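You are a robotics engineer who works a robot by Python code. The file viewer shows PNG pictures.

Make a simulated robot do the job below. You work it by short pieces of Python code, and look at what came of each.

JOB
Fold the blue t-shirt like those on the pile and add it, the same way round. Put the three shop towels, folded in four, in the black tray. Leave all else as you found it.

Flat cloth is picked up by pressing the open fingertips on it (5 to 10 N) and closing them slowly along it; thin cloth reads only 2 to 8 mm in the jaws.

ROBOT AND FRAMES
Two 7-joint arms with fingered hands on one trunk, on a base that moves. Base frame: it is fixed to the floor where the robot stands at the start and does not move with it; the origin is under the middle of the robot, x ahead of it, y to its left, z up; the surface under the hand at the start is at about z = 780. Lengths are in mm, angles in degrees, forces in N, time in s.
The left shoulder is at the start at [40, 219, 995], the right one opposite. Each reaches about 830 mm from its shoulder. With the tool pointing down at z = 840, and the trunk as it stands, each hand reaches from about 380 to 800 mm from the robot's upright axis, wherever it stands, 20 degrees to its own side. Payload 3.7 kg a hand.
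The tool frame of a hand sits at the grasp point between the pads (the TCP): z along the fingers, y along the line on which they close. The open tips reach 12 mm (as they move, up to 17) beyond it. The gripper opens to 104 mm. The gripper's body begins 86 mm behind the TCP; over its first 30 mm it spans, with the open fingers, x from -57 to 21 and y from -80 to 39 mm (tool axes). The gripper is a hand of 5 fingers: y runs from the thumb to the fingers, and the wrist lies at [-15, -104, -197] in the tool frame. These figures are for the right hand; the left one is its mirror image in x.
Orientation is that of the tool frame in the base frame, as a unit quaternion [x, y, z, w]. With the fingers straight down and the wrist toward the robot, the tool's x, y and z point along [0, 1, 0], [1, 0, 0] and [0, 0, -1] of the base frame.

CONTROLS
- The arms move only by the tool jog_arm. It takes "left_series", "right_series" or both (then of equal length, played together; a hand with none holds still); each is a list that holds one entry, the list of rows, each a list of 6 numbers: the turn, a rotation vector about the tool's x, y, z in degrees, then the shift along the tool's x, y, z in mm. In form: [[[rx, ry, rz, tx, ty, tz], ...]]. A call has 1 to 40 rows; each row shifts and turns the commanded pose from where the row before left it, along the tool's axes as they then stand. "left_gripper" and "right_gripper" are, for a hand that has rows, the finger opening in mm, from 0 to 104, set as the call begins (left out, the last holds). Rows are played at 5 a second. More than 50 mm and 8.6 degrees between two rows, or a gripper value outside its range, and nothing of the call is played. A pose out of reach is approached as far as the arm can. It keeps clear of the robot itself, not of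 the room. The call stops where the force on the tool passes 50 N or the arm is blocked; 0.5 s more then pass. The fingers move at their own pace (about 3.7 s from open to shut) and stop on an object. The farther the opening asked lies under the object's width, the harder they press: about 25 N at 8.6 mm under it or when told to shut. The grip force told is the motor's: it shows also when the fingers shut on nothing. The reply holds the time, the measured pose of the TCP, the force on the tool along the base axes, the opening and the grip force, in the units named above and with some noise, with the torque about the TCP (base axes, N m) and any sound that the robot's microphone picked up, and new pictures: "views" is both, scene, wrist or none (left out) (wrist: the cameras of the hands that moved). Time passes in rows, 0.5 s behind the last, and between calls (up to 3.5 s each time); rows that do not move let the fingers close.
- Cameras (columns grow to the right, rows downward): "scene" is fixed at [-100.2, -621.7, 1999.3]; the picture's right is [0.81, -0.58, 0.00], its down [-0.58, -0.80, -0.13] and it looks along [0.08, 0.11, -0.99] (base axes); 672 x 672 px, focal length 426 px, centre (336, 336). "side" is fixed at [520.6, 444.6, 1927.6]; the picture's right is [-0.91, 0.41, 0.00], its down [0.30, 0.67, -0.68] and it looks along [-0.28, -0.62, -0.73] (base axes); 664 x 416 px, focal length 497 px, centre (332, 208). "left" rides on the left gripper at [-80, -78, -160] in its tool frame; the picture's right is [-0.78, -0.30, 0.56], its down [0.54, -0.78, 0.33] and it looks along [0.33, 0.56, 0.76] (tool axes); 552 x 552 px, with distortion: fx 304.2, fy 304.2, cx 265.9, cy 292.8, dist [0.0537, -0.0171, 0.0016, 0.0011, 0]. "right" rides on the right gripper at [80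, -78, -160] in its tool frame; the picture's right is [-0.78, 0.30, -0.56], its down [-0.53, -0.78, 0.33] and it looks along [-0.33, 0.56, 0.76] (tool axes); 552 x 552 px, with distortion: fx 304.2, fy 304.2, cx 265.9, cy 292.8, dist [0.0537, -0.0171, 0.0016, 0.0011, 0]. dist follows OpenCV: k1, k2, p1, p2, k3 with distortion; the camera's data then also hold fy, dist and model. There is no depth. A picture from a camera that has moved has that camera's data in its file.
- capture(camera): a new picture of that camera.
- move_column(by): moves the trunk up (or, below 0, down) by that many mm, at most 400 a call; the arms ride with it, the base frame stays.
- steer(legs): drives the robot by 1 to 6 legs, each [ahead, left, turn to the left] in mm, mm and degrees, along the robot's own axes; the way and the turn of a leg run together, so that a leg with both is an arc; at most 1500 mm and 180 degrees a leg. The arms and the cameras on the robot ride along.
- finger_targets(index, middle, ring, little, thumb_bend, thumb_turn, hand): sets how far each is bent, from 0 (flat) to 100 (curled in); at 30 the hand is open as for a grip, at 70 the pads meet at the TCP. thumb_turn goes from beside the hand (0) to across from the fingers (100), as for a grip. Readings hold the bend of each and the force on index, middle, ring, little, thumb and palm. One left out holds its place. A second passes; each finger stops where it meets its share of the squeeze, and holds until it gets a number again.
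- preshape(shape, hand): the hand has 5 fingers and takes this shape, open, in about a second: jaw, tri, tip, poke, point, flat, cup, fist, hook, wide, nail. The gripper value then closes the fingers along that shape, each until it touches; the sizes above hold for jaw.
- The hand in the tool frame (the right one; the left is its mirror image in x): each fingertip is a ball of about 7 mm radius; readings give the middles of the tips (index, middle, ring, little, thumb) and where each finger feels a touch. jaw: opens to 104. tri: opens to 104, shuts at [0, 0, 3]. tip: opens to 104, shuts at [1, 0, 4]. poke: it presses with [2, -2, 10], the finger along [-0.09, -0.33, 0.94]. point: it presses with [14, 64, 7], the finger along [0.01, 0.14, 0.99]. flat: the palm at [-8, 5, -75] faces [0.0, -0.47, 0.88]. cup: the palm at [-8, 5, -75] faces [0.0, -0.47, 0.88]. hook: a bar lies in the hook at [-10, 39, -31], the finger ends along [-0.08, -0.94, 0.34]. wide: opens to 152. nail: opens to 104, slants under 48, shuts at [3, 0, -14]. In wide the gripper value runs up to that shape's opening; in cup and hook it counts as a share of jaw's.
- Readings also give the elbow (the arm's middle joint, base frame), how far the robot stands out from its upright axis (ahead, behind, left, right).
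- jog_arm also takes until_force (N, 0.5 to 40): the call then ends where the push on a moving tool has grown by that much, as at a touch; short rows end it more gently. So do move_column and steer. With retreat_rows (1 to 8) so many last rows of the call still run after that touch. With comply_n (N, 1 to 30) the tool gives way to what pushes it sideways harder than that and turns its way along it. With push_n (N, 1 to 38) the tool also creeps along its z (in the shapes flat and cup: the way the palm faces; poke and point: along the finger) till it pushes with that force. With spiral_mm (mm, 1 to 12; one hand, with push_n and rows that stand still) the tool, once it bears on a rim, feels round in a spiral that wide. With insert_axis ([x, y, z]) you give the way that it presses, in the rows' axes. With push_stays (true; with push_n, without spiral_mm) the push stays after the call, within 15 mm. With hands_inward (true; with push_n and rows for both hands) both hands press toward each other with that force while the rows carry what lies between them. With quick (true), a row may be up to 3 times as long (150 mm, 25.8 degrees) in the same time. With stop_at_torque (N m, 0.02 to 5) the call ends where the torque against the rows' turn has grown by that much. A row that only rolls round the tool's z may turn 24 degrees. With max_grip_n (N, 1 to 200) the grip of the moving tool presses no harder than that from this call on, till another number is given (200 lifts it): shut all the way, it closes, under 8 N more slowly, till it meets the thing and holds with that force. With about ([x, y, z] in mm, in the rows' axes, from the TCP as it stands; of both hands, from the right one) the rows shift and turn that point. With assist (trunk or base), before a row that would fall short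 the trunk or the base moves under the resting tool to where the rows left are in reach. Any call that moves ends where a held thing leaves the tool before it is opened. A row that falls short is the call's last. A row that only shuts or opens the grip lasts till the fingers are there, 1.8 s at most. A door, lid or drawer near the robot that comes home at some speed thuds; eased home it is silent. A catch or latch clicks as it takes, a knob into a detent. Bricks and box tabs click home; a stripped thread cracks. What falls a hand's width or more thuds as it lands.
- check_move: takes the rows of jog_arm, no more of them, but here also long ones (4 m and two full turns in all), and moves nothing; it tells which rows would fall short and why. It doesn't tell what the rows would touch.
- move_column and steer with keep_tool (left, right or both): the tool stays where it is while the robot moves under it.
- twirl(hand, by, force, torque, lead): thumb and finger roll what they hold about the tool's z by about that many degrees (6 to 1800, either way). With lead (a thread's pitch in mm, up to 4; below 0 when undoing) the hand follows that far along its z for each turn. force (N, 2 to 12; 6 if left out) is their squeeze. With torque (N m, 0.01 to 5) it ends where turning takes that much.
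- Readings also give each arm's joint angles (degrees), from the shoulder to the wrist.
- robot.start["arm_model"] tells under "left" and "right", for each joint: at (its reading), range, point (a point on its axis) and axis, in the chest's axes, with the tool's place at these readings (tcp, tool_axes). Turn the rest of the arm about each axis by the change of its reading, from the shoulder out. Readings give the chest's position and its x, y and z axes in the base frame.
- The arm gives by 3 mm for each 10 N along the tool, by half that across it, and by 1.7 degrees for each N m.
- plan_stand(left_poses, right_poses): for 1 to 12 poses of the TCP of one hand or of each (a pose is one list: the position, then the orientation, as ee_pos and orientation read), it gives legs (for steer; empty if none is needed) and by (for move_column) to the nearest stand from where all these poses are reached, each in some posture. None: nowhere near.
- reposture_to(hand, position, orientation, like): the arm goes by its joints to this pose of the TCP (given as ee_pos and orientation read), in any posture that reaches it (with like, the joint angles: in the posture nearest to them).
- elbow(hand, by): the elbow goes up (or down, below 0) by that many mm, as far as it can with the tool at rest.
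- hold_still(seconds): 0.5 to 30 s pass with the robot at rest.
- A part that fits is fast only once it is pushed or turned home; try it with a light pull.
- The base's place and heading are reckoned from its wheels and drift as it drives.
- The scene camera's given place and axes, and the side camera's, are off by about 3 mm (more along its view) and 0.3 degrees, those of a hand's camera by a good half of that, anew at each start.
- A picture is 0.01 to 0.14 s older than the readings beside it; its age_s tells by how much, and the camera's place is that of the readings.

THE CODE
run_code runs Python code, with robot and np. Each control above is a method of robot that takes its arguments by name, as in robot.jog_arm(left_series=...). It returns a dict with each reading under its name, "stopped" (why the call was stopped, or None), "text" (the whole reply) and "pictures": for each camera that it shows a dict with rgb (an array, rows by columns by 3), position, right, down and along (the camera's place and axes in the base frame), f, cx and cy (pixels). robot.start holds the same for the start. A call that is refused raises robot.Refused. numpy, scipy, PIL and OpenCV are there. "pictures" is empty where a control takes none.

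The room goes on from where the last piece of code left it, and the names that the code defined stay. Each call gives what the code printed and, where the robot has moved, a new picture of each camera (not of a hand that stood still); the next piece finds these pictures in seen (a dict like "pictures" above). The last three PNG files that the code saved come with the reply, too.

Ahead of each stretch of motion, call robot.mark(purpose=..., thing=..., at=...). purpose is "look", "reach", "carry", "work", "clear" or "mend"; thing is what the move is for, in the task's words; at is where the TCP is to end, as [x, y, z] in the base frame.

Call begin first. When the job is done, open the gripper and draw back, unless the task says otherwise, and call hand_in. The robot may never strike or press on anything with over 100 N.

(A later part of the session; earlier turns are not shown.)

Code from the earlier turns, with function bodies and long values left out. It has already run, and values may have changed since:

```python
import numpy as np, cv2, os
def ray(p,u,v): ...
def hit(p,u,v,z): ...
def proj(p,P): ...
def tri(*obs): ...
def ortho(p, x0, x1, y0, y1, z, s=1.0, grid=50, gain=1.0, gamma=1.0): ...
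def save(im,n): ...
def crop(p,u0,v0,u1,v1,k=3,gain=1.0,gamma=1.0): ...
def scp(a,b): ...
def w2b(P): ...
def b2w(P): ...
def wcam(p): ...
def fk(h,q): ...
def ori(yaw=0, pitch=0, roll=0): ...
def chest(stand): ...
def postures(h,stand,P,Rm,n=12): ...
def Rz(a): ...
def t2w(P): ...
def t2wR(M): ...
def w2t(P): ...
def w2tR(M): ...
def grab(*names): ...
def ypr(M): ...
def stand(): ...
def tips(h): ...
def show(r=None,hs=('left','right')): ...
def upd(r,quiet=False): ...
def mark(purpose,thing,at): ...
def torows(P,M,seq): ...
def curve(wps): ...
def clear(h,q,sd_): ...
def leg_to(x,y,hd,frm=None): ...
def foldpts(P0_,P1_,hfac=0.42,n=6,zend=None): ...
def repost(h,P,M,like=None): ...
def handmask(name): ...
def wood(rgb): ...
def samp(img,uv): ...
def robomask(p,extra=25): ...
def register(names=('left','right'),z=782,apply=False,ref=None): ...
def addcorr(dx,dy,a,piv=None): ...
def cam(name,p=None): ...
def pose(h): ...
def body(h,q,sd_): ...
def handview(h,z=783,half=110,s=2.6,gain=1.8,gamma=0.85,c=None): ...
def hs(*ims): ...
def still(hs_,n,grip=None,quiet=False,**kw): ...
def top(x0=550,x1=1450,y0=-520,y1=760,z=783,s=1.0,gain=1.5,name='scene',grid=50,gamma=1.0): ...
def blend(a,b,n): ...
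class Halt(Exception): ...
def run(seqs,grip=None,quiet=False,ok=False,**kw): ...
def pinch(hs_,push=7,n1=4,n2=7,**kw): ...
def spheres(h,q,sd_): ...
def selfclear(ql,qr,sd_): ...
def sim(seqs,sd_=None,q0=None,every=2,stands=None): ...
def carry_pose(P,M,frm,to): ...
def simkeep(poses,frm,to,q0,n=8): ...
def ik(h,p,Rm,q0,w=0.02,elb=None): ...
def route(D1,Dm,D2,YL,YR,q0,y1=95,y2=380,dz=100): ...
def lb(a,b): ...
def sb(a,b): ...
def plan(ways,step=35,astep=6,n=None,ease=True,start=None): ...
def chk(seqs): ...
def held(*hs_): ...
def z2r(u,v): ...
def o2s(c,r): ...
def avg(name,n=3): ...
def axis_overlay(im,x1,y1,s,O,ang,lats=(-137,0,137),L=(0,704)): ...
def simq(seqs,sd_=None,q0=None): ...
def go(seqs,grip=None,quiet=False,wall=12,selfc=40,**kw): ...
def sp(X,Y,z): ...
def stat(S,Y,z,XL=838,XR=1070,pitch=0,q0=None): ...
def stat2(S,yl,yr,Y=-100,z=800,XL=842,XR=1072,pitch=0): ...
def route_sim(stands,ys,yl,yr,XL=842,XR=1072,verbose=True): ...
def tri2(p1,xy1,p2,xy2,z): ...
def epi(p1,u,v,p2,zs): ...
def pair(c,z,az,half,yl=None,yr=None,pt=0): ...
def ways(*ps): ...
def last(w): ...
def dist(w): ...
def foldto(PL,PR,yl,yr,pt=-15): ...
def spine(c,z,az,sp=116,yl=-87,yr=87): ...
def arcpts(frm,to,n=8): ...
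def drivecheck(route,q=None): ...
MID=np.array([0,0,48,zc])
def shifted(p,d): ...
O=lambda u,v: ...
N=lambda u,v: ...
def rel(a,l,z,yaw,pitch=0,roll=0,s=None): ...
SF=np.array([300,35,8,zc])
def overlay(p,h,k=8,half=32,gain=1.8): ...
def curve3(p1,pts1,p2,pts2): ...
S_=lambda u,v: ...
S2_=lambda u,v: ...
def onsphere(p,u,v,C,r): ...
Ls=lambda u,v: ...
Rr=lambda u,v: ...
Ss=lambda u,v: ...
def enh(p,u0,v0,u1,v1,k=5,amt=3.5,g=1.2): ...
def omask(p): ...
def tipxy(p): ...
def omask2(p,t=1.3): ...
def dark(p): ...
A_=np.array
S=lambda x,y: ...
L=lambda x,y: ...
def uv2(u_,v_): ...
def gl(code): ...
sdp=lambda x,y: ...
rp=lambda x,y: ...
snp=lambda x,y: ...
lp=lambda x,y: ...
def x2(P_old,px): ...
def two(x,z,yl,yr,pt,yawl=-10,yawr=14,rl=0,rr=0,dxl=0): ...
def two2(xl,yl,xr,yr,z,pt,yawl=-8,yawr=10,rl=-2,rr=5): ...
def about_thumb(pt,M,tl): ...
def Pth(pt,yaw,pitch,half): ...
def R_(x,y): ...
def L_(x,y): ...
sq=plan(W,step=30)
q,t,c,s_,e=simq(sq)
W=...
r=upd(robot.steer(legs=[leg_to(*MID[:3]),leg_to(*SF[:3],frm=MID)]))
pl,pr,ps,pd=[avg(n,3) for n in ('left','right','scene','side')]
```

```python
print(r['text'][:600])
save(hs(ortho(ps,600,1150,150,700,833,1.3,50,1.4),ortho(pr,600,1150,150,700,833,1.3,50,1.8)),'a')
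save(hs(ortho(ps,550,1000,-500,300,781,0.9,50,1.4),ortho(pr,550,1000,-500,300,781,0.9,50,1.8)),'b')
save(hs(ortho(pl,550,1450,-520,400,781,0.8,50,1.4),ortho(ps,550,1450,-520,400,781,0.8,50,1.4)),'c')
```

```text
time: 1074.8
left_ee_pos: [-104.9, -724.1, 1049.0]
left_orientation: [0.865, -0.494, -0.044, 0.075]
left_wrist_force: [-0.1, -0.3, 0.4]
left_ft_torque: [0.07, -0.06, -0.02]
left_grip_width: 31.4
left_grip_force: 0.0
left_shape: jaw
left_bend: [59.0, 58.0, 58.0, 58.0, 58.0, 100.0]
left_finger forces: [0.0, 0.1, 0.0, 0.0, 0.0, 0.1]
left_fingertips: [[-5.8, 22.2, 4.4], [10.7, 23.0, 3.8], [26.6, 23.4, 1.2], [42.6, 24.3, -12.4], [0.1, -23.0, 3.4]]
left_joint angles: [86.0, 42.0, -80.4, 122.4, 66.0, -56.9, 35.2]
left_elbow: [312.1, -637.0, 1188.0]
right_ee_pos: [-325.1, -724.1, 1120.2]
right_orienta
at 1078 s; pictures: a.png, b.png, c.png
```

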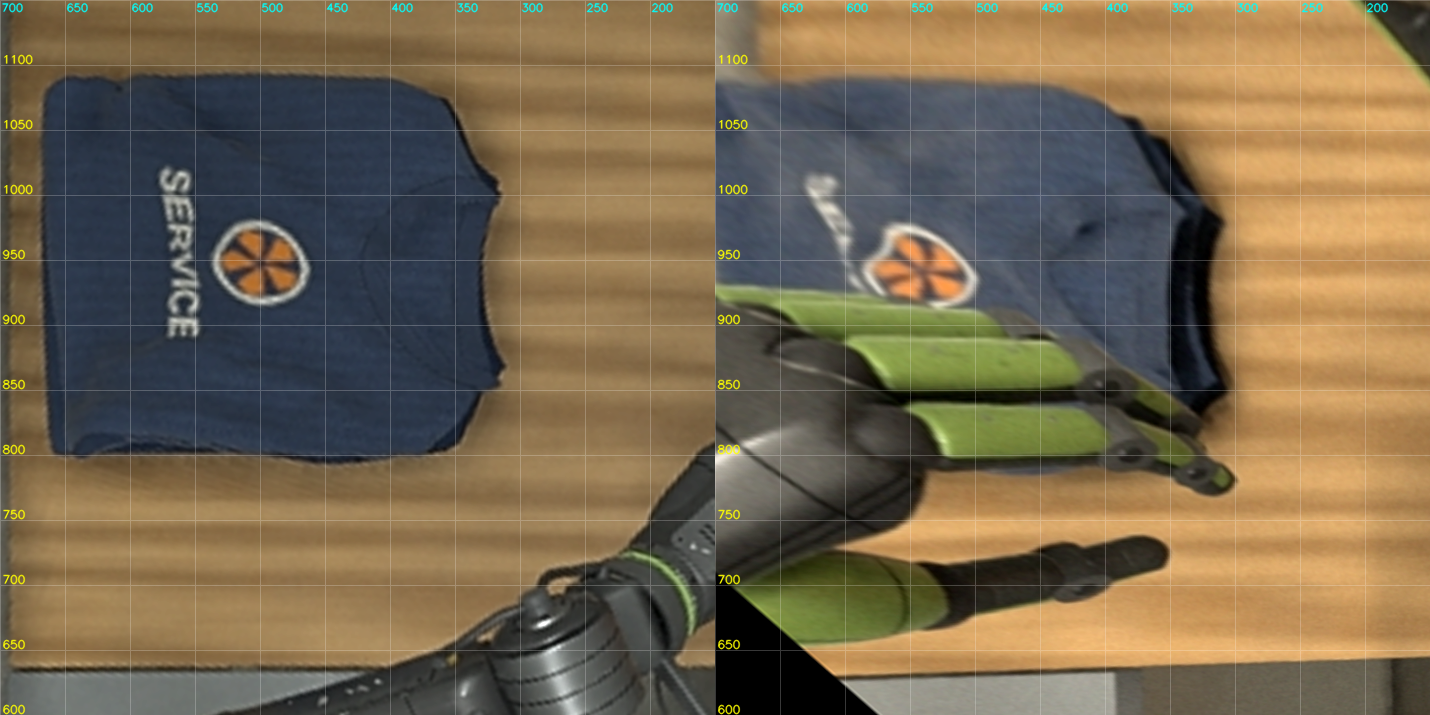

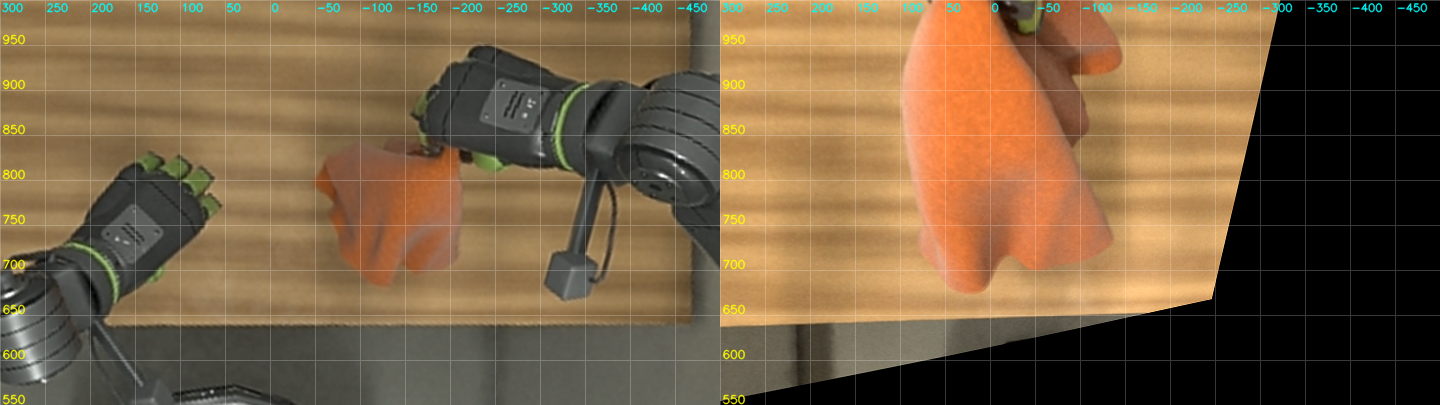

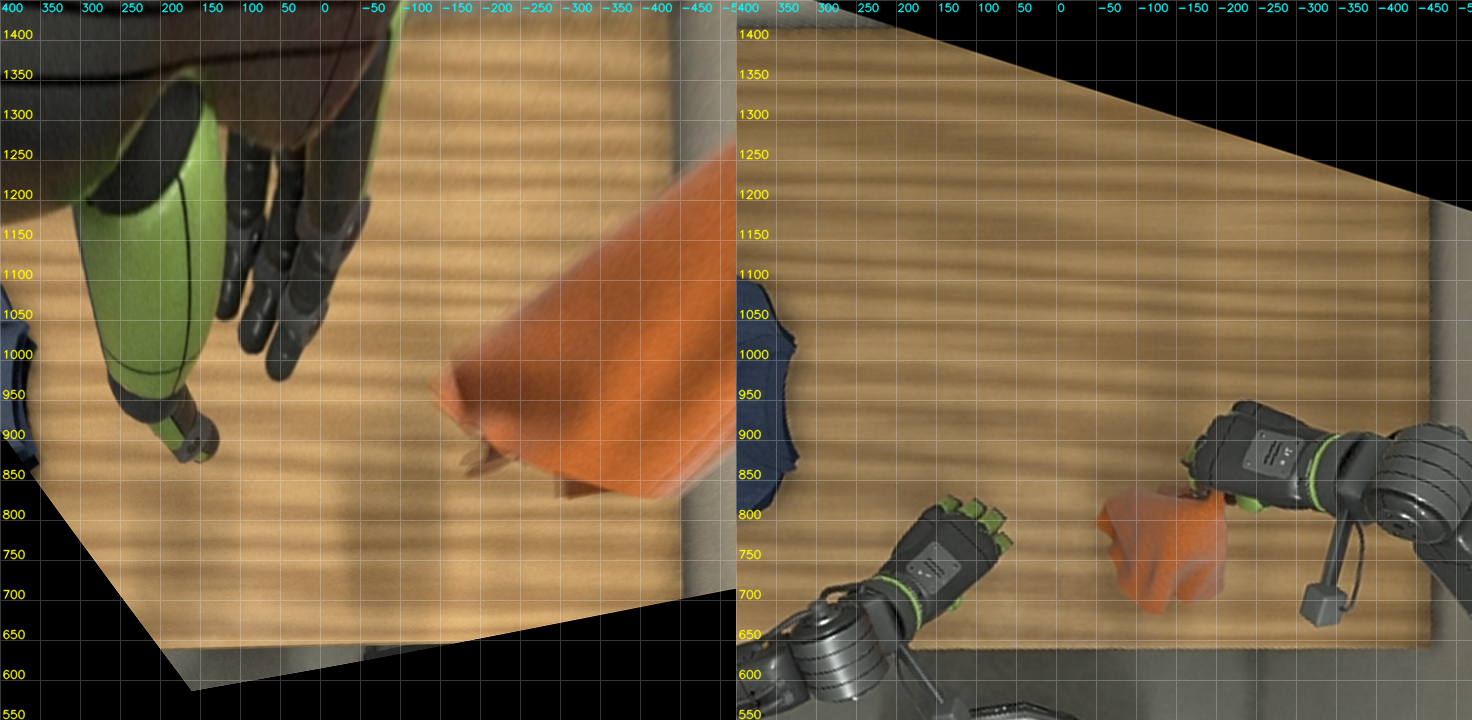

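```python
addcorr(-1,-16,-1.15,piv=(700,100));show()
pl,pr,ps,pd=[avg(n,5) for n in ('left','right','scene','side')]
save(hs(enh(pl,260,60,470,260,4,1.8,1.4),enh(ps,230,420,320,510,9,1.8,1.5)),'a')
save(enh(pr,40,260,300,450,4,1.8,1.7),'b')
```

```text
CORR [-6.59  7.8  -2.22]
t 1074.8 stand [ 288.8   33.5    7.6 1201.8] out [530.0, 320.0, 480.0, 550.0] 
left [ 717.2  106.6 1049. ] ypr [-43.7  10.   -0.1] F [ 0.3 -0.   0.4] w 31.4 g 0.0 ff [0.0, 0.1, 0.0, 0.0, 0.0, 0.1] elb [ 522.  481. 1188.] q [86, 42, -80, 122, 66, -57, 35]
right [ 778.  -109.6 1120.2] ypr [64.4 -0.3 -0. ] F [-1.1 -0.2 -0.8] w 0.0 g 24.7 ff [0.0, 0.0, 0.0, 0.1, 0.0, 0.1] elb [ 583. -405. 1175.] q [78, 55, -52, 105, 96, -83, -8]
at 1078 s; pictures: a.png, b.png
```

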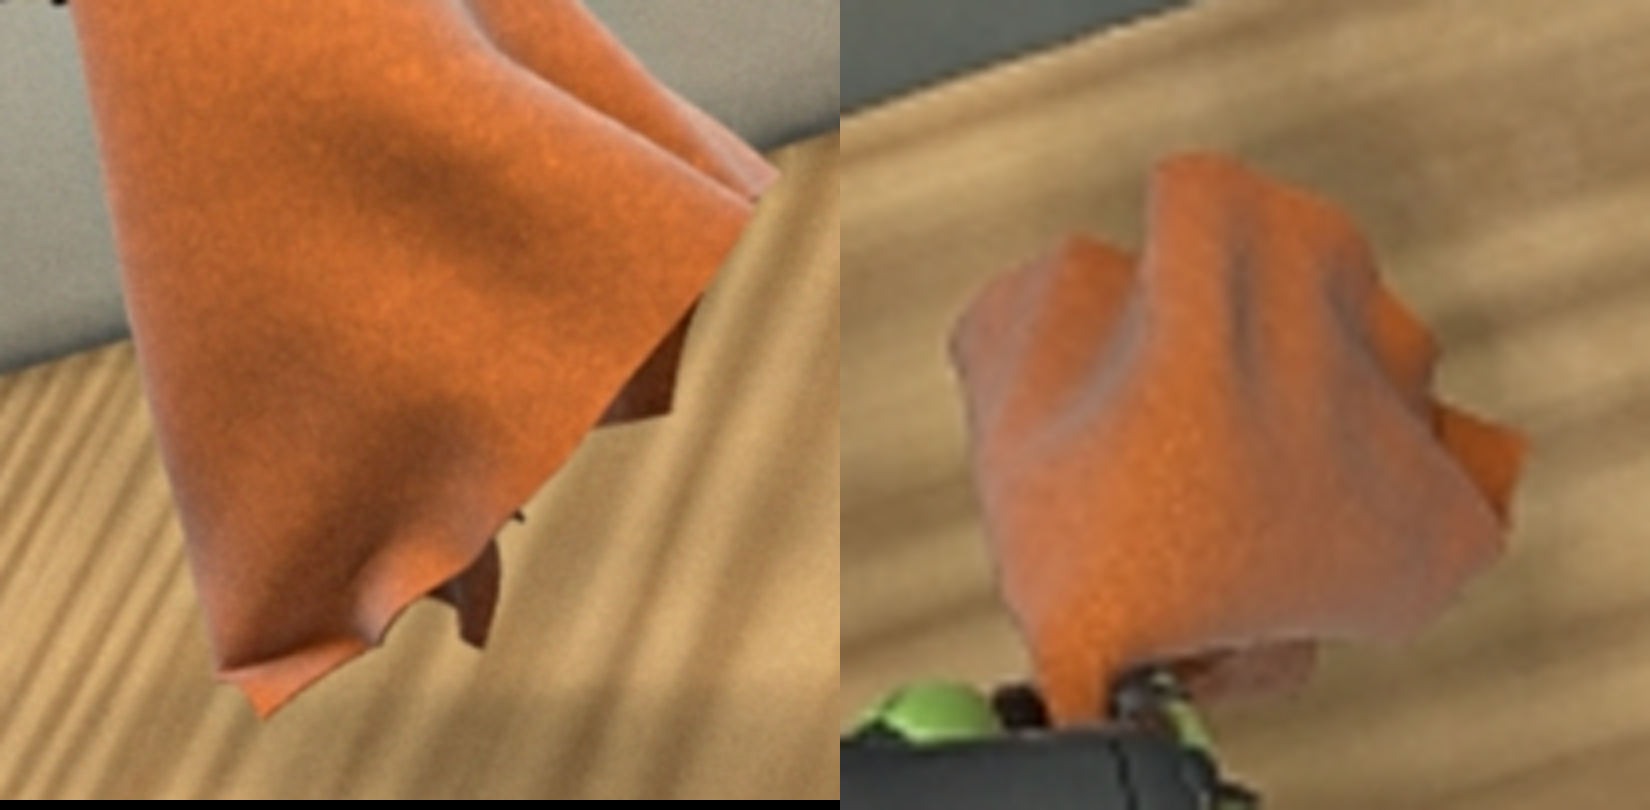

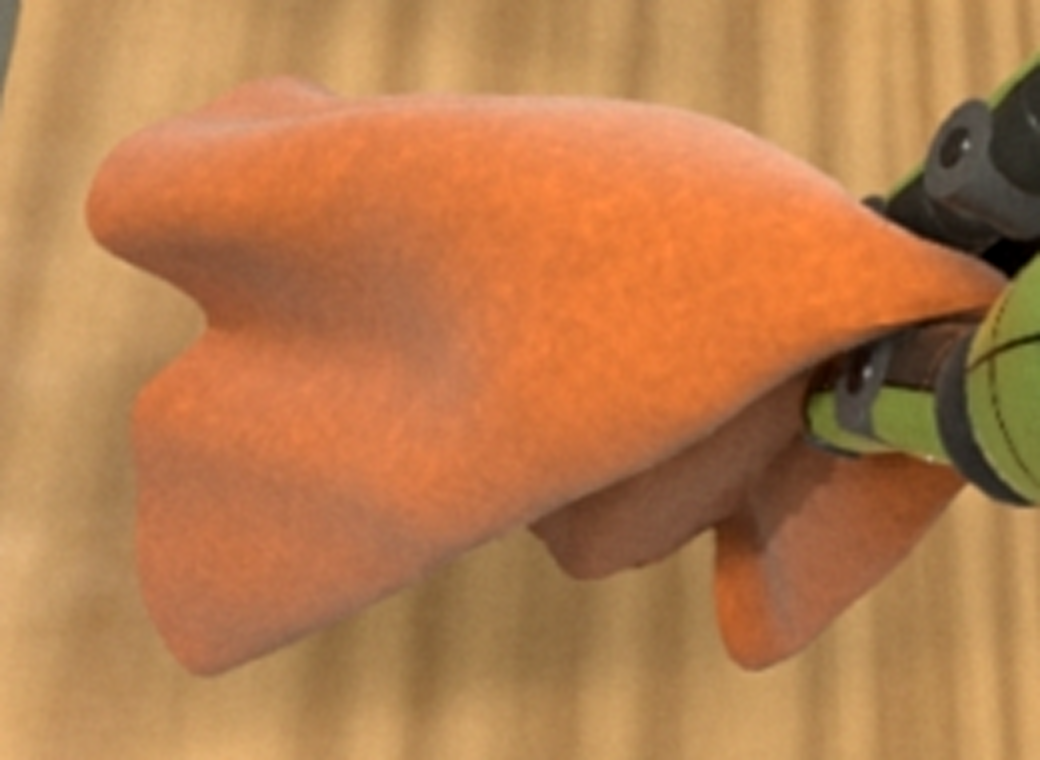

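```python
def L_(x,y): return (pl,260+(x+.5)/4-.5,60+(y+.5)/4-.5)
def S_(x,y): return (ps,230+(x-840+.5)/9-.5,420+(y+.5)/9-.5)
print('tip',tri(L_(265,718),S_(1530,440)))
print('fold',tri(L_(218,672),S_(1505,535)))
print('notch',tri(L_(380,643),S_(1438,402)))
print('lobe',tri(L_(752,208),S_(1200,155)))
e=curve3(pl,[L_(*q)[1:] for q in [(420,597),(470,560),(550,475),(650,355),(720,265)]],ps,[S_(*q)[1:] for q in [(1438,402),(1440,350),(1385,280),(1345,210),(1230,160),(1170,160)]])
for a in e: print(a)
for P in [(1400,640),(1460,590)]:
    print([hit(ps,*S_(*P)[1:],z).round().tolist() for z in (950,1000,1050)])
print(pl['position'].round())
```

```text
tip (array([769.2, -20. , 987. ]), [2.2, 2.2])
fold (array([789.4, -32.9, 988.3]), [2.2, 2.2])
notch (array([751.7, -42.5, 982.7]), [0.7, 0.7])
lobe (array([ 669.1,  -71.3, 1049.9]), [1.5, 1.5])
(array([ 729.9,  -37.9, 1004.2]), 0.2)
(array([ 717.7,  -41.6, 1010.2]), 0.2)
(array([ 696.6,  -44. , 1027.9]), 0.2)
(array([ 681.5,  -57.9, 1038. ]), 0.4)
(array([ 672.9,  -69.2, 1043.2]), 0.0)
[[811.0, -74.0, 950.0], [802.0, -66.0, 1000.0], [793.0, -58.0, 1050.0]]
[[804.0, -55.0, 950.0], [795.0, -48.0, 1000.0], [787.0, -41.0, 1050.0]]
[ 587.  121. 1194.]
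at 1078 s; pictures: none, as the robot has not moved
```

```python
mark('mend','orange shop towel',[790,170,1060])
W={'left':[(A_([740,190,1055.]),ori(-30,4,-35)),(A_([770,215,1060.]),ori(-20,0,-65))],
   'right':[(A_([785,-60,1180.]),ori(35,0)),(A_([790,0,1235.]),ori(0,0))]}
sq=plan(W,step=25)
q,t,c,s_,e=simq(sq);print(t)
```

```text
sim left 15 rows (131, 'elb-Lwall', 8) ikerr 0.0 q [62, 51, -61, 86, 132, -53, 7] elb [ 460.  516. 1109.]
sim right 15 rows (3, 'elb-Rwall', 0) ikerr 0.0 q [123, 31, -89, 97, 85, -93, 73] elb [ 612. -287. 1357.]
   self (154, 'Lif-Rif', 0)
at 1078 s; pictures: none, as the robot has not moved
```

```python
W['right']=[(A_([785,-60,1180.]),ori(35,8)),(A_([795,0,1235.]),ori(2,15))]
sq=plan(W,step=25)
go(sq,grip={'left':30},wall=0)
pl,pr,ps,pd=[avg(n,4) for n in ('left','right','scene','side')]
save(hs(crop(pl,0,0,552,552,2,1.3),crop(pr,0,150,400,552,2,1.6)),'a')
```

```text
sim left 15 rows (131, 'elb-Lwall', 10) ikerr 0.0 q [62, 51, -61, 86, 132, -53, 7] elb [ 460.  516. 1109.]
sim right 15 rows (1, 'elb-Rwall', 0) ikerr 0.0 q [118, 34, -84, 110, 67, -94, 79] elb [ 618. -303. 1332.]
   self (154, 'Lif-Rif', 0)
t 1081.9 stand [ 288.8   33.5    7.6 1201.8] out [580.0, 320.0, 540.0, 440.0] 
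left [ 769.6  214.9 1060.5] ypr [-19.9   0.  -64.9] F [-0.6 -0.5  1.7] w 31.4 g 0.1 ff [0.0, 0.0, 0.0, 0.0, 0.1, 0.0] elb [ 456.  517. 1119.] q [64, 53, -64, 87, 136, -52, 6]
right [7.9460e+02 1.0000e+00 1.2351e+03] ypr [ 2.1 15.2 -0.1] F [-0.9 -0.1 -0.6] w 0.0 g 24.9 ff [0.0, 0.1, 0.0, 0.1, 0.1, 0.1] elb [ 643. -292. 1290.] q [107, 31, -70, 111, 60, -104, 75]
at 1083 s; pictures: scene, right, left, side, a.png
```

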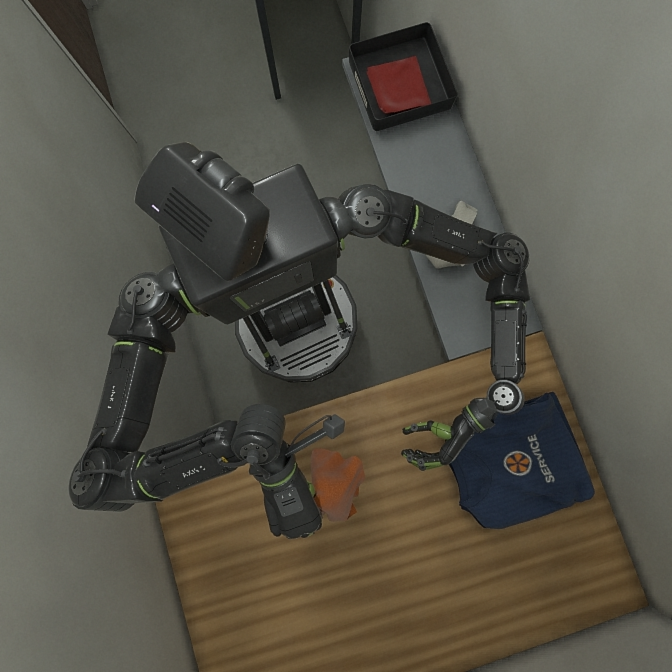

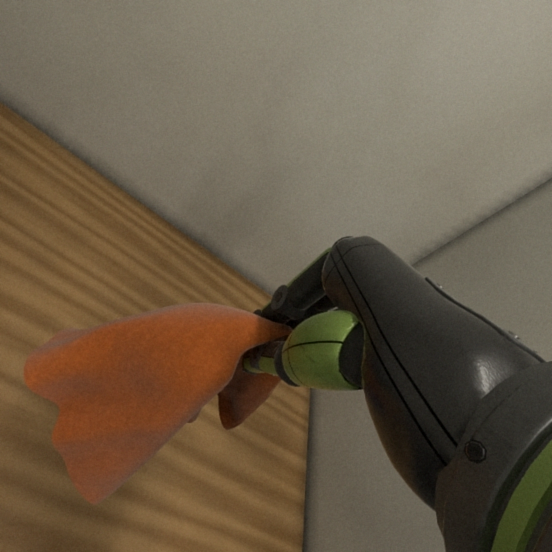

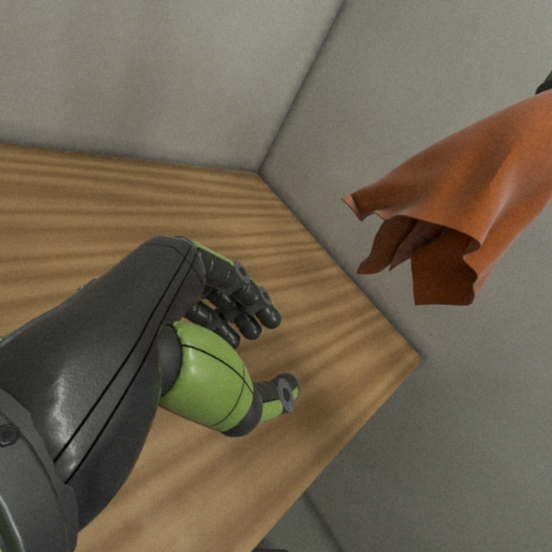

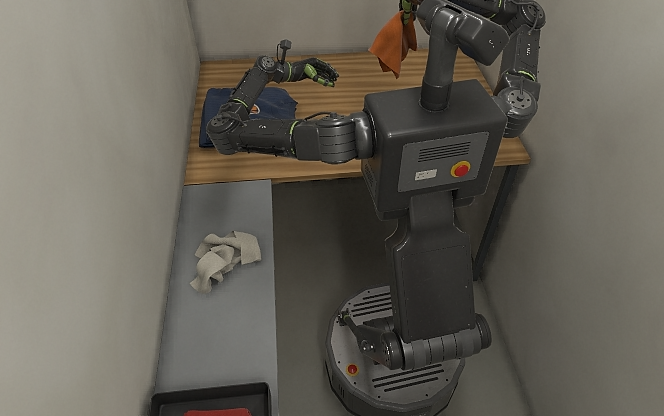

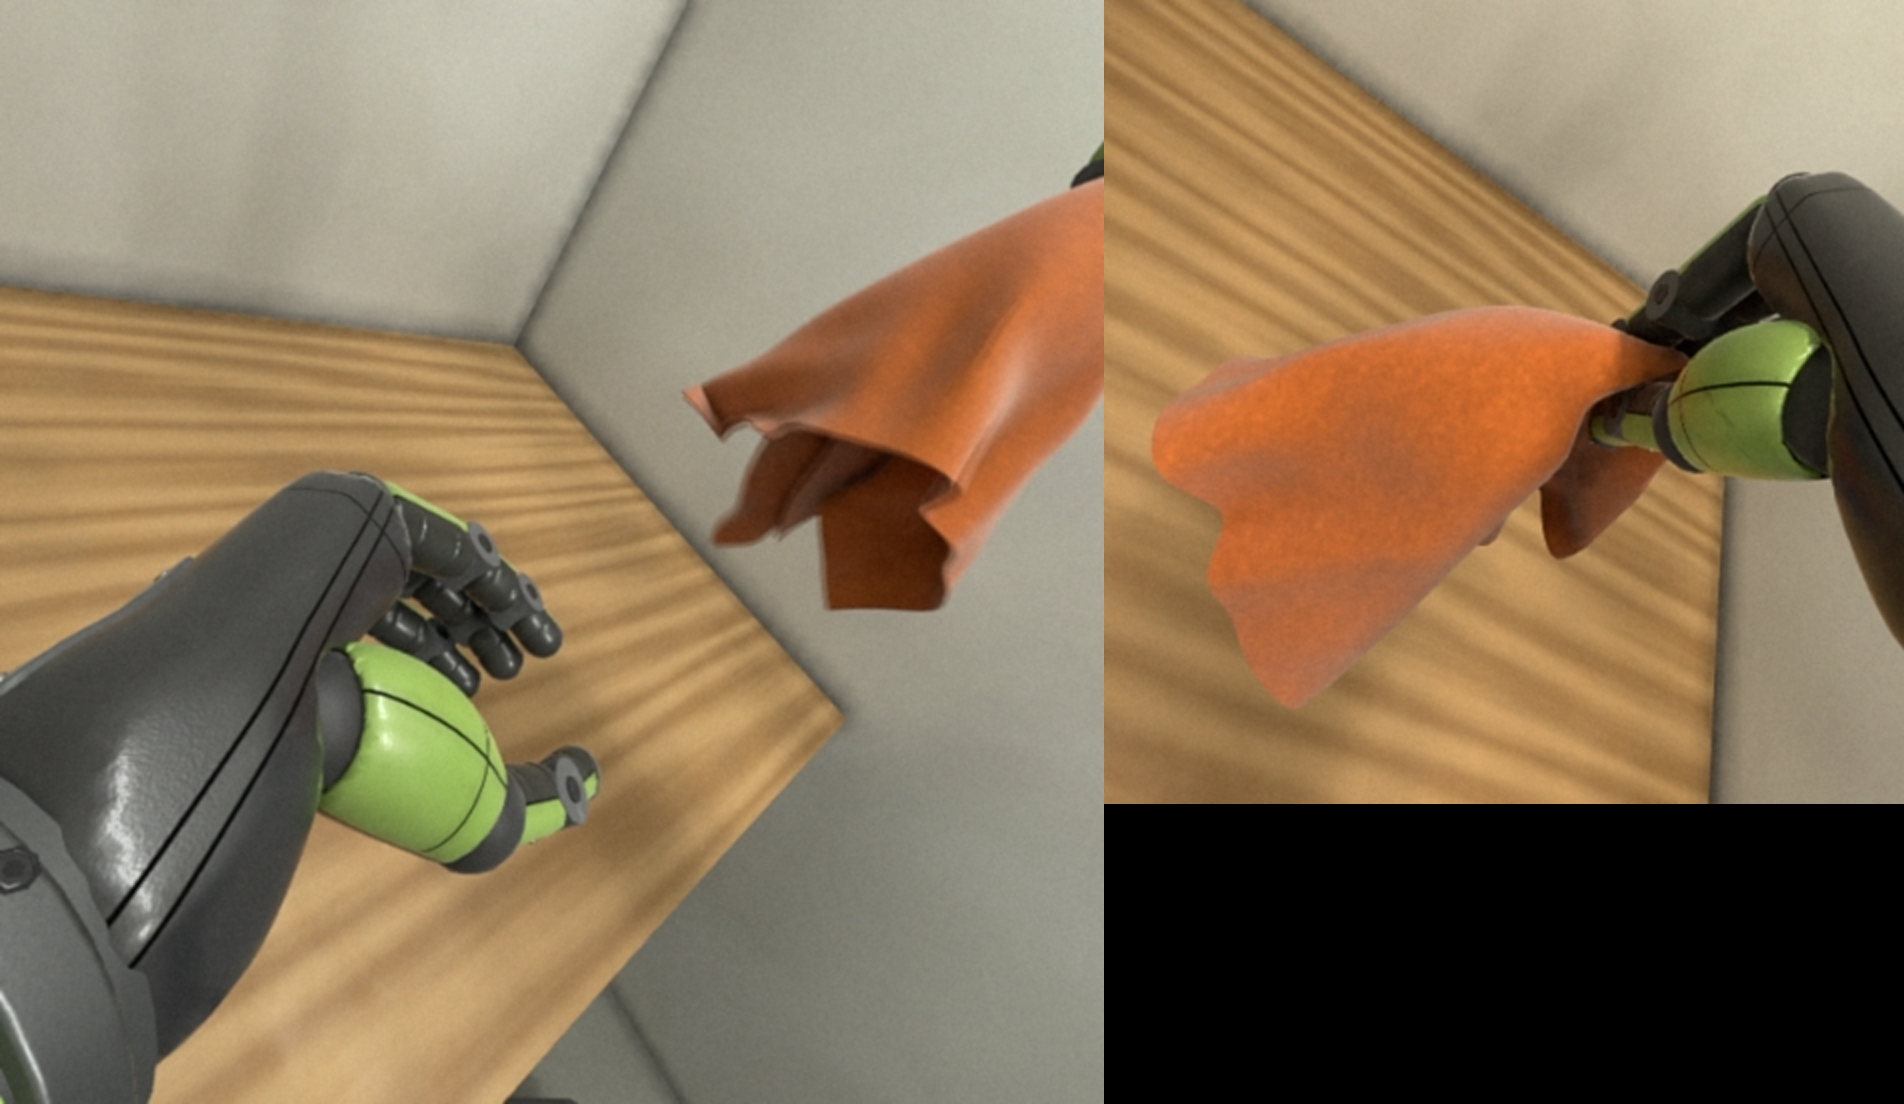

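```python
save(hs(enh(pl,330,140,520,320,5,1.8,1.6),enh(pd,355,0,435,90,10,1.8,1.6)),'a')
save(enh(ps,290,435,385,535,8,1.8,1.5),'b')
```

```text
at 1083 s; pictures: a.png, b.png
```

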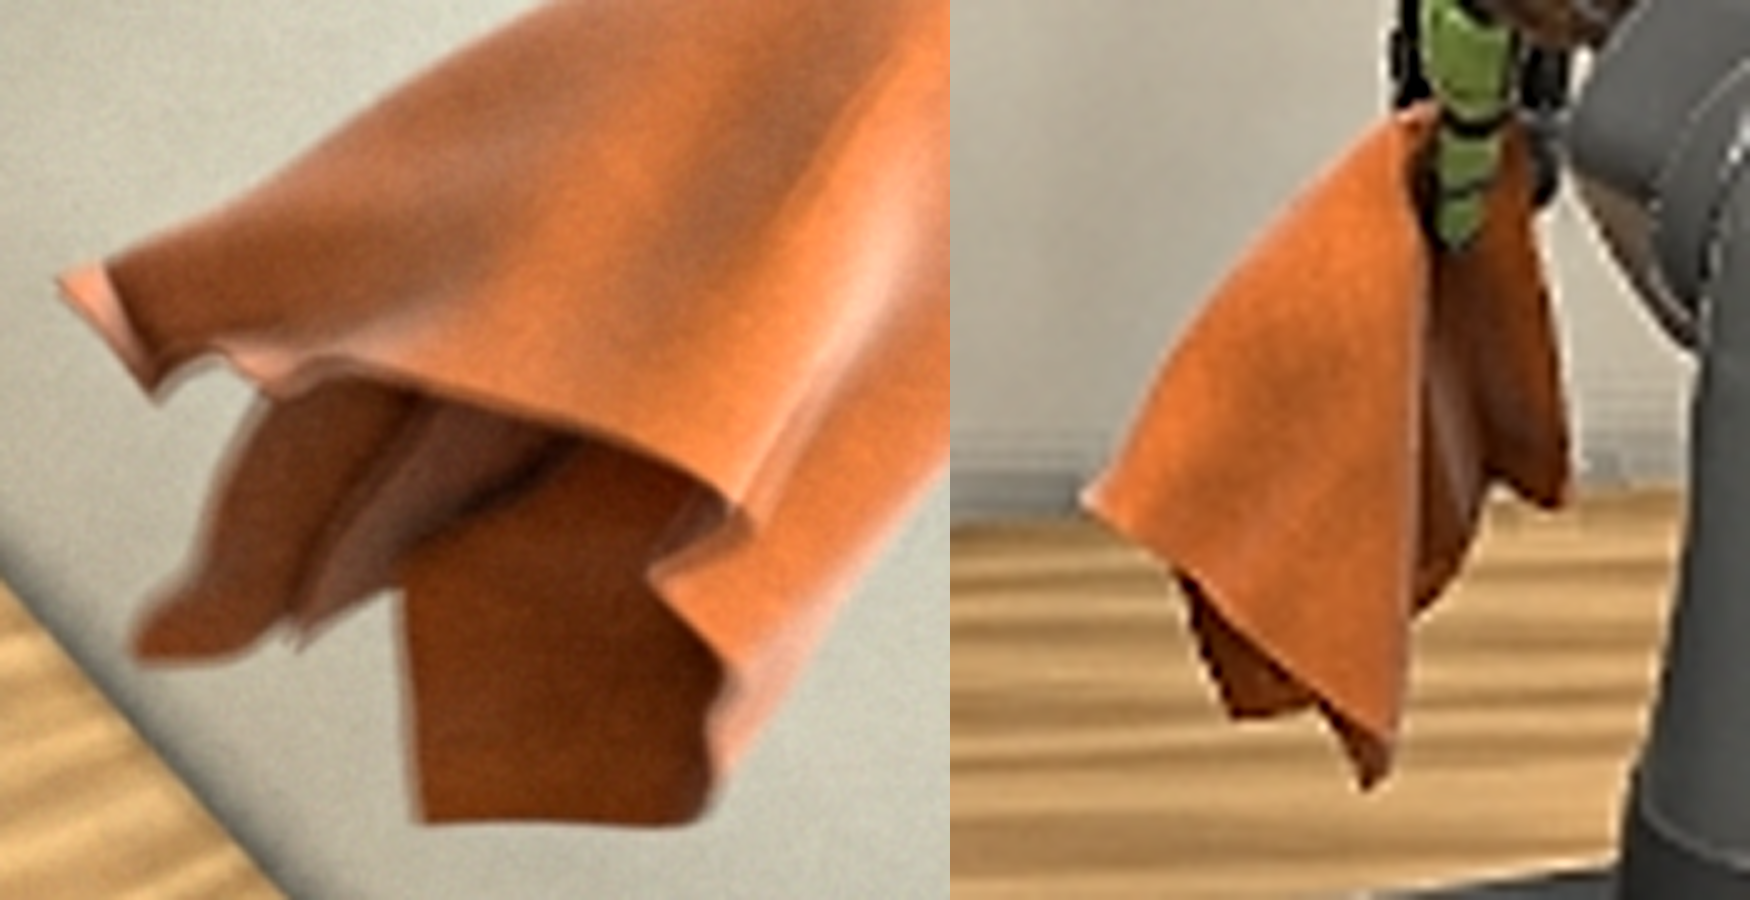

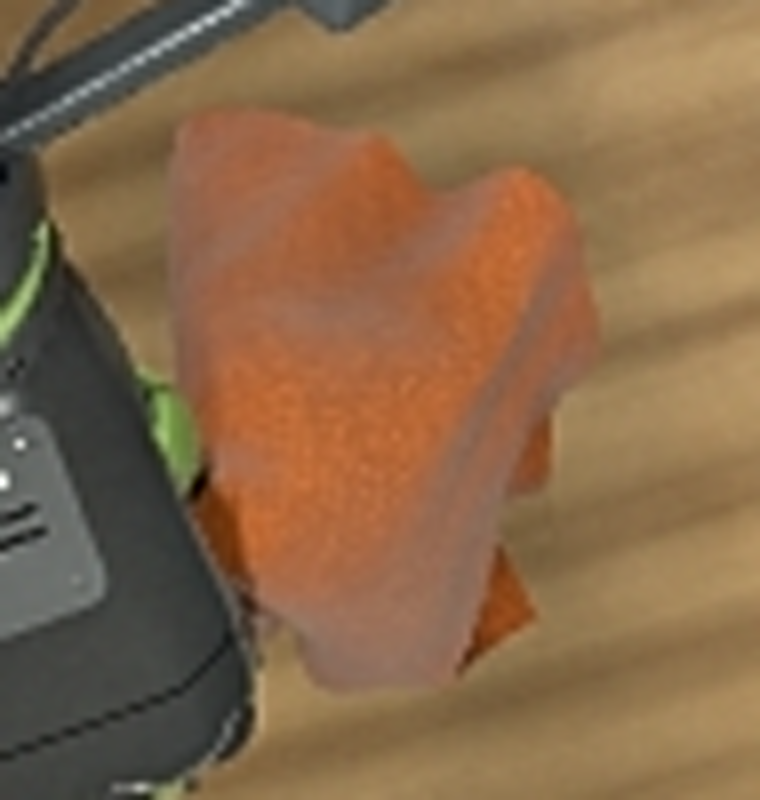

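```python
def L_(x,y): return (pl,330+(x+.5)/5-.5,140+(y+.5)/5-.5)
def D_(x,y): return (pd,355+(x-950+.5)/10-.5,(y+.5)/10-.5)
def S_(x,y): return (ps,290+(x+.5)/8-.5,435+(y+.5)/8-.5)
print('A',tri(L_(422,824),D_(1367,792)))
print('A fold',tri(L_(705,815),D_(1393,745)))
print('inner',tri(L_(130,660),D_(1232,720)))
print('B',tri(L_(58,278),S_(537,618)))
print('B notch',tri(L_(155,400),S_(498,545)))
print('lobe',tri(L_(750,520),D_(1085,497)),tri(L_(750,520),S_(540,175)))
print('Aedge',tri(L_(400,590),D_(1320,705)))
print('lobe2',tri(L_(705,815),S_(185,125)))
```

```text
A (array([ 747.7,    9.3, 1062.7]), [0.6, 0.6])
A fold (array([ 717.5,   10.3, 1101. ]), [1.8, 1.8])
inner (array([ 809.5,   40.2, 1053.2]), [0.1, 0.1])
B (array([ 864.5,   64.5, 1107. ]), [2.6, 2.6])
B notch (array([ 840.5,   58.8, 1102.5]), [2.9, 2.9])
lobe (array([ 751.2,  103.9, 1163.6]), [4.2, 4.2]) (array([ 750.5,   97.9, 1158.9]), [1.0, 1.0])
Aedge (array([ 780.8,   18. , 1086.5]), [10.2, 10.2])
lobe2 (array([ 719.5,   15.4, 1104.3]), [0.9, 0.9])
at 1083 s; pictures: none, as the robot has not moved
```

```python
print('F',tri(L_(105,265),S_(465,675)))
e=curve3(pl,[L_(*q)[1:] for q in [(215,352),(270,393),(330,358),(450,390),(600,440)]],ps,[S_(*q)[1:] for q in [(498,545),(505,497),(545,488),(553,400),(595,365),(597,310),(575,205)]])
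for a in e: print(a)
print('inner2',tri(L_(300,645),D_(1415,615)))
def side(G,M,back): return (A_(G,float)-M[:,2]*back,M)
ML=ori(18,0,-78)
W={'left':[(A_([835,170,1100.]),ori(0,0,-72)),side([846,49,1114],ML,55)]}
print(W['left'][-1][0])
q,t,c,s_,e=simq(plan(W,step=25));print(t)
```

```text
F (array([ 869.9,   42.6, 1108.3]), [0.9, 0.9])
(array([ 833. ,   63.5, 1117.5]), 0.0)
(array([ 814.4,   82. , 1124.4]), 0.0)
(array([ 810.9,   82.5, 1134.8]), 0.2)
(array([ 789.3,  100.6, 1147.1]), 0.2)
(array([ 769.5,  102.8, 1155.3]), 0.2)
inner2 (array([ 802. ,  -12.4, 1075.5]), [14.5, 14.5])
[ 829.37546726  100.16505073 1125.43514299]
sim left 9 rows (138, 'elb-Lwall', 0) ikerr 0.1 q [114, 35, -131, 112, 153, 31, 39] elb [ 525.  460. 1298.]
   self (137, 'Lcam-Rcam', 8)
at 1083 s; pictures: none, as the robot has not moved
```

```python
PR0=pose('right')[0]
for yr,pr_,xr,yl,rl in [(-20,15,850,15,-58),(-25,15,860,10,-60),(-30,15,870,10,-60)]:
    PRn=A_([xr,0,1225.]);G=PRn+Rz(yr-2)@(A_([850,49,1115.])-PR0)
    ML=ori(yl,0,rl)
    W={'left':[(A_([850,170,1115.]),ori(-3,0,-62)),side(G,ML,55)],'right':[((PR0+PRn)/2,ori(yr/2,15)),(PRn,ori(yr,pr_))]}
    sq=plan(W,step=25);q,t,c,s_,e=simq(sq);print(G.round(),t)
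print([ (j['range']) for j in robot.start['arm_model']['right']['joints']] if 'joints' in robot.start['arm_model']['right'] else robot.start['arm_model']['right'].keys())
```

```text
[ 919.   24. 1105.] sim left 12 rows (137, 'elb-Lwall', 0) ikerr 0.0 q [87, 28, -82, 88, 58, -37, 102] elb [ 569.  426. 1191.]
sim right 12 rows (111, 'elb-Rwall', 0) ikerr 0.0 q [128, 21, -106, 93, 74, -92, 94] elb [ 608. -238. 1387.]
   self (34, 'Lcam-Rcam', 11)

[ 931.   18. 1105.] sim left 12 rows (137, 'elb-Lwall', 0) ikerr 0.0 q [91, 26, -88, 80, 75, -27, 87] elb [ 574.  417. 1207.]
sim right 12 rows (112, 'elb-Rwall', 0) ikerr 0.0 q [130, 17, -110, 89, 76, -92, 97] elb [ 606. -220. 1396.]
   self (40, 'Lcam-Rcam', 11)

[ 942.   11. 1105.] sim left 13 rows (136, 'elb-Lwall', 0) ikerr 0.0 q [92, 24, -90, 76, 79, -25, 85] elb [ 580.  405. 1212.]
sim right 13 rows (112, 'elb-Rwall', 0) ikerr 0.0 q [131, 13, -113, 83, 79, -92, 98] elb [ 604. -199. 1401.]
   self (33, 'Lcam-Rcam', 12)

dict_keys(['at', 'range', 'point', 'axis', 'slides', 'tcp', 'tool_axes'])
at 1083 s; pictures: none, as the robot has not moved
```

```python
print(robot.start['arm_model']['right']['range'],robot.start['arm_model']['left']['range'])
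yr=-24;PRn=A_([850,10,1230.]);G=PRn+Rz(yr-2)@(A_([850,49,1115.])-PR0);ML=ori(8,0,-60)
W={'left':[(A_([850,180,1115.]),ori(-3,0,-62)),side(G,ML,62)],'right':[((PR0+PRn)/2,ori(yr/2,15)),(PRn,ori(yr,15))]}
mark('mend','orange shop towel',G)
go(plan(W,step=22),selfc=25)
pl,pr,ps,pd=[avg(n,4) for n in ('left','right','scene','side')]
save(hs(crop(pl,180,100,552,480,2,1.4),enh(ps,300,470,420,590,6,1.6,1.5)),'a')
```

```text
[[-66.0, 170.0], [-23.0, 147.0], [-147.0, 147.0], [2.0, 144.0], [-164.0, 164.0], [-115.0, 115.0], [-172.0, 172.0]] [[-66.0, 170.0], [-23.0, 147.0], [-147.0, 147.0], [2.0, 144.0], [-164.0, 164.0], [-115.0, 115.0], [-172.0, 172.0]]
sim left 13 rows (136, 'elb-Lwall', 0) ikerr 0.0 q [93, 29, -90, 81, 84, -26, 79] elb [ 564.  432. 1215.]
sim right 13 rows (112, 'elb-Rwall', 0) ikerr 0.0 q [131, 16, -109, 89, 78, -92, 97] elb [ 602. -215. 1402.]
   self (44, 'Lcam-Rcam', 12)
t 1086.0 stand [ 288.8   33.5    7.6 1200.8] out [690.0, 320.0, 430.0, 360.0] 
left [ 913.1   81.9 1141.5] ypr [  7.9  -0.3 -60.2] F [-0.6  0.2  1.7] w 31.4 g 0.0 ff [0.1, 0.0, 0.0, 0.1, 0.0, 0.0] elb [ 561.  433. 1224.] q [95, 31, -92, 83, 87, -24, 79]
right [ 850.4    9.5 1229. ] ypr [-24.1  14.7  -0.1] F [-0.8 -0.4 -0.4] w 0.0 g 24.9 ff [0.1, 0.1, 0.0, 0.0, 0.0, 0.0] elb [ 633. -224. 1356.] q [120, 18, -94, 89, 67, -104, 94]
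at 1087 s; pictures: scene, right, left, side, a.png
```

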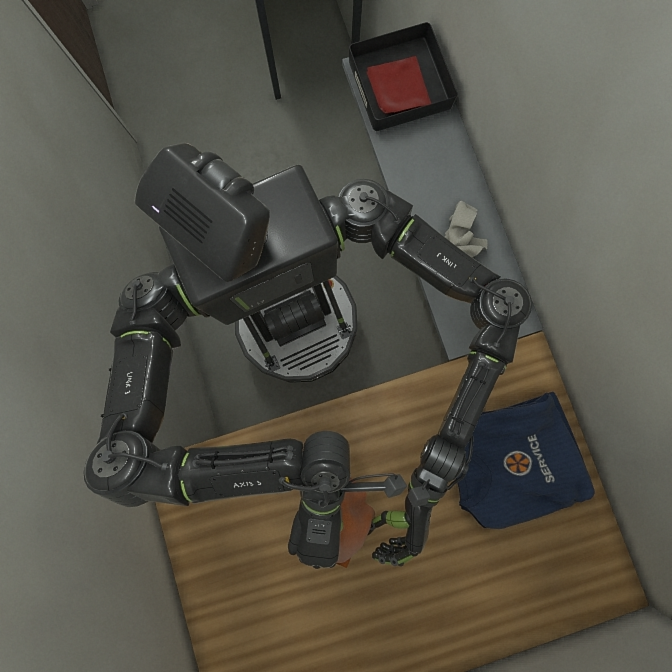

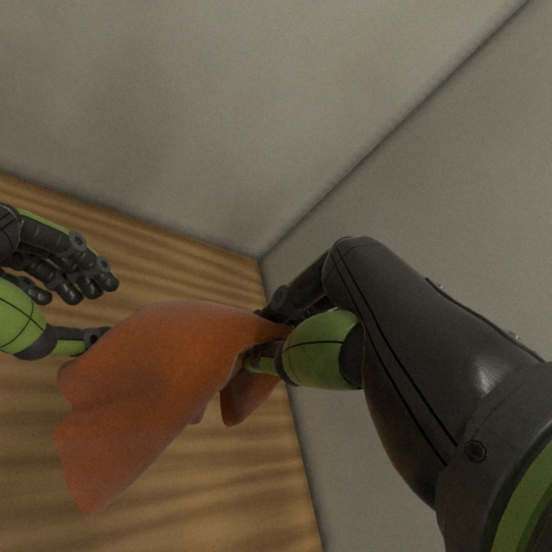

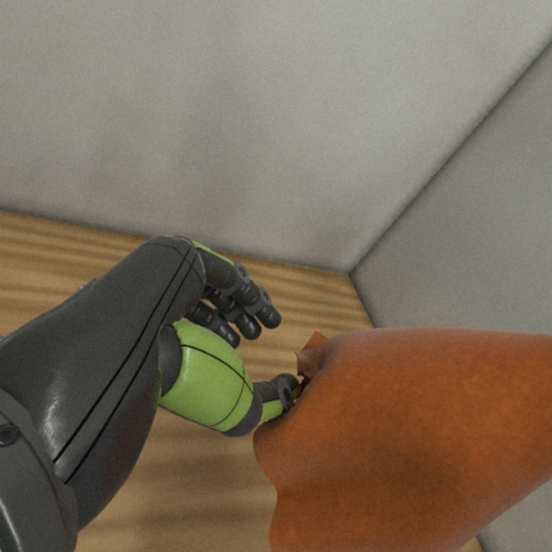

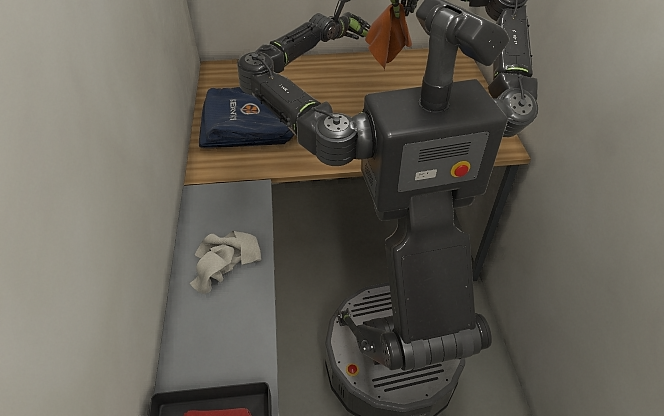

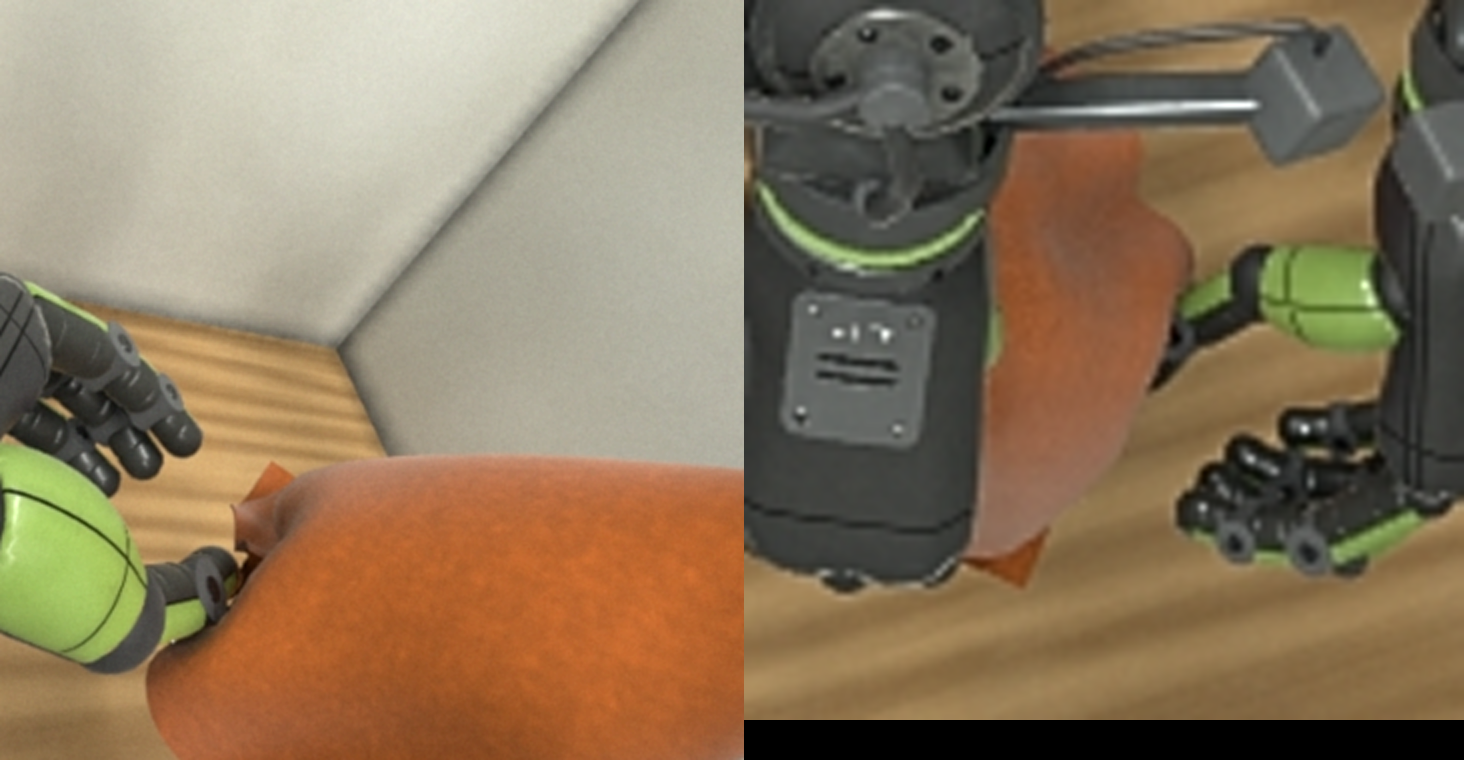

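```python
print(tri((pl,180+273/2,100+462/2),(ps,300+(1027-744)/6-.4,470+587/6-.4)), tri((pl,180+232/2,100+505/2),(ps,300+(1048-744)/6-.4,470+528/6-.4)),G)
ML=ori(8,0,-66)
W={'left':[(A_([914,80,1112.]),ori(8,0,-63)),(A_([916,62,1102.]),ML),(A_([919,48,1104.]),ML)]}
go(plan(W,step=12),selfc=22)
pl,pr,ps,pd=[avg(n,4) for n in ('left','right','scene','side')]
save(hs(crop(pl,180,200,452,500,3,1.4),enh(ps,300,490,420,590,6,1.6,1.5)),'a')
```

```text
(array([ 956.3,   12.2, 1105.7]), [0.1, 0.1]) (array([ 949.1,   22.2, 1080.6]), [0.6, 0.6]) [ 920.85366722   28.80993988 1109.9       ]
sim left 8 rows (228, 'elb-Lwall', 2) ikerr 0.0 q [87, 25, -91, 79, 74, -17, 89] elb [ 576.  414. 1185.]
   self (51, 'Lcam-Rcam', 0)
t 1088.8 stand [ 288.8   33.5    7.6 1205.1] out [690.0, 310.0, 410.0, 360.0] 
left [ 919.7   47.6 1103.9] ypr [  7.7   0.4 -65.8] F [-0.5  0.4  1.7] w 31.4 g 0.2 ff [0.0, 0.0, 0.0, 0.0, 0.0, 0.0] elb [ 574.  414. 1190.] q [87, 27, -92, 81, 71, -16, 92]
right [ 850.2    9.5 1228.9] ypr [-23.9  14.7  -0.1] F [-1.  -0.3 -0.5] w 0.0 g 25.6 ff [0.0, 0.0, 0.0, 0.0, 0.0, 0.0] elb [ 633. -225. 1359.] q [120, 18, -94, 90, 67, -104, 94]
at 1089 s; pictures: scene, left, side, a.png
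```

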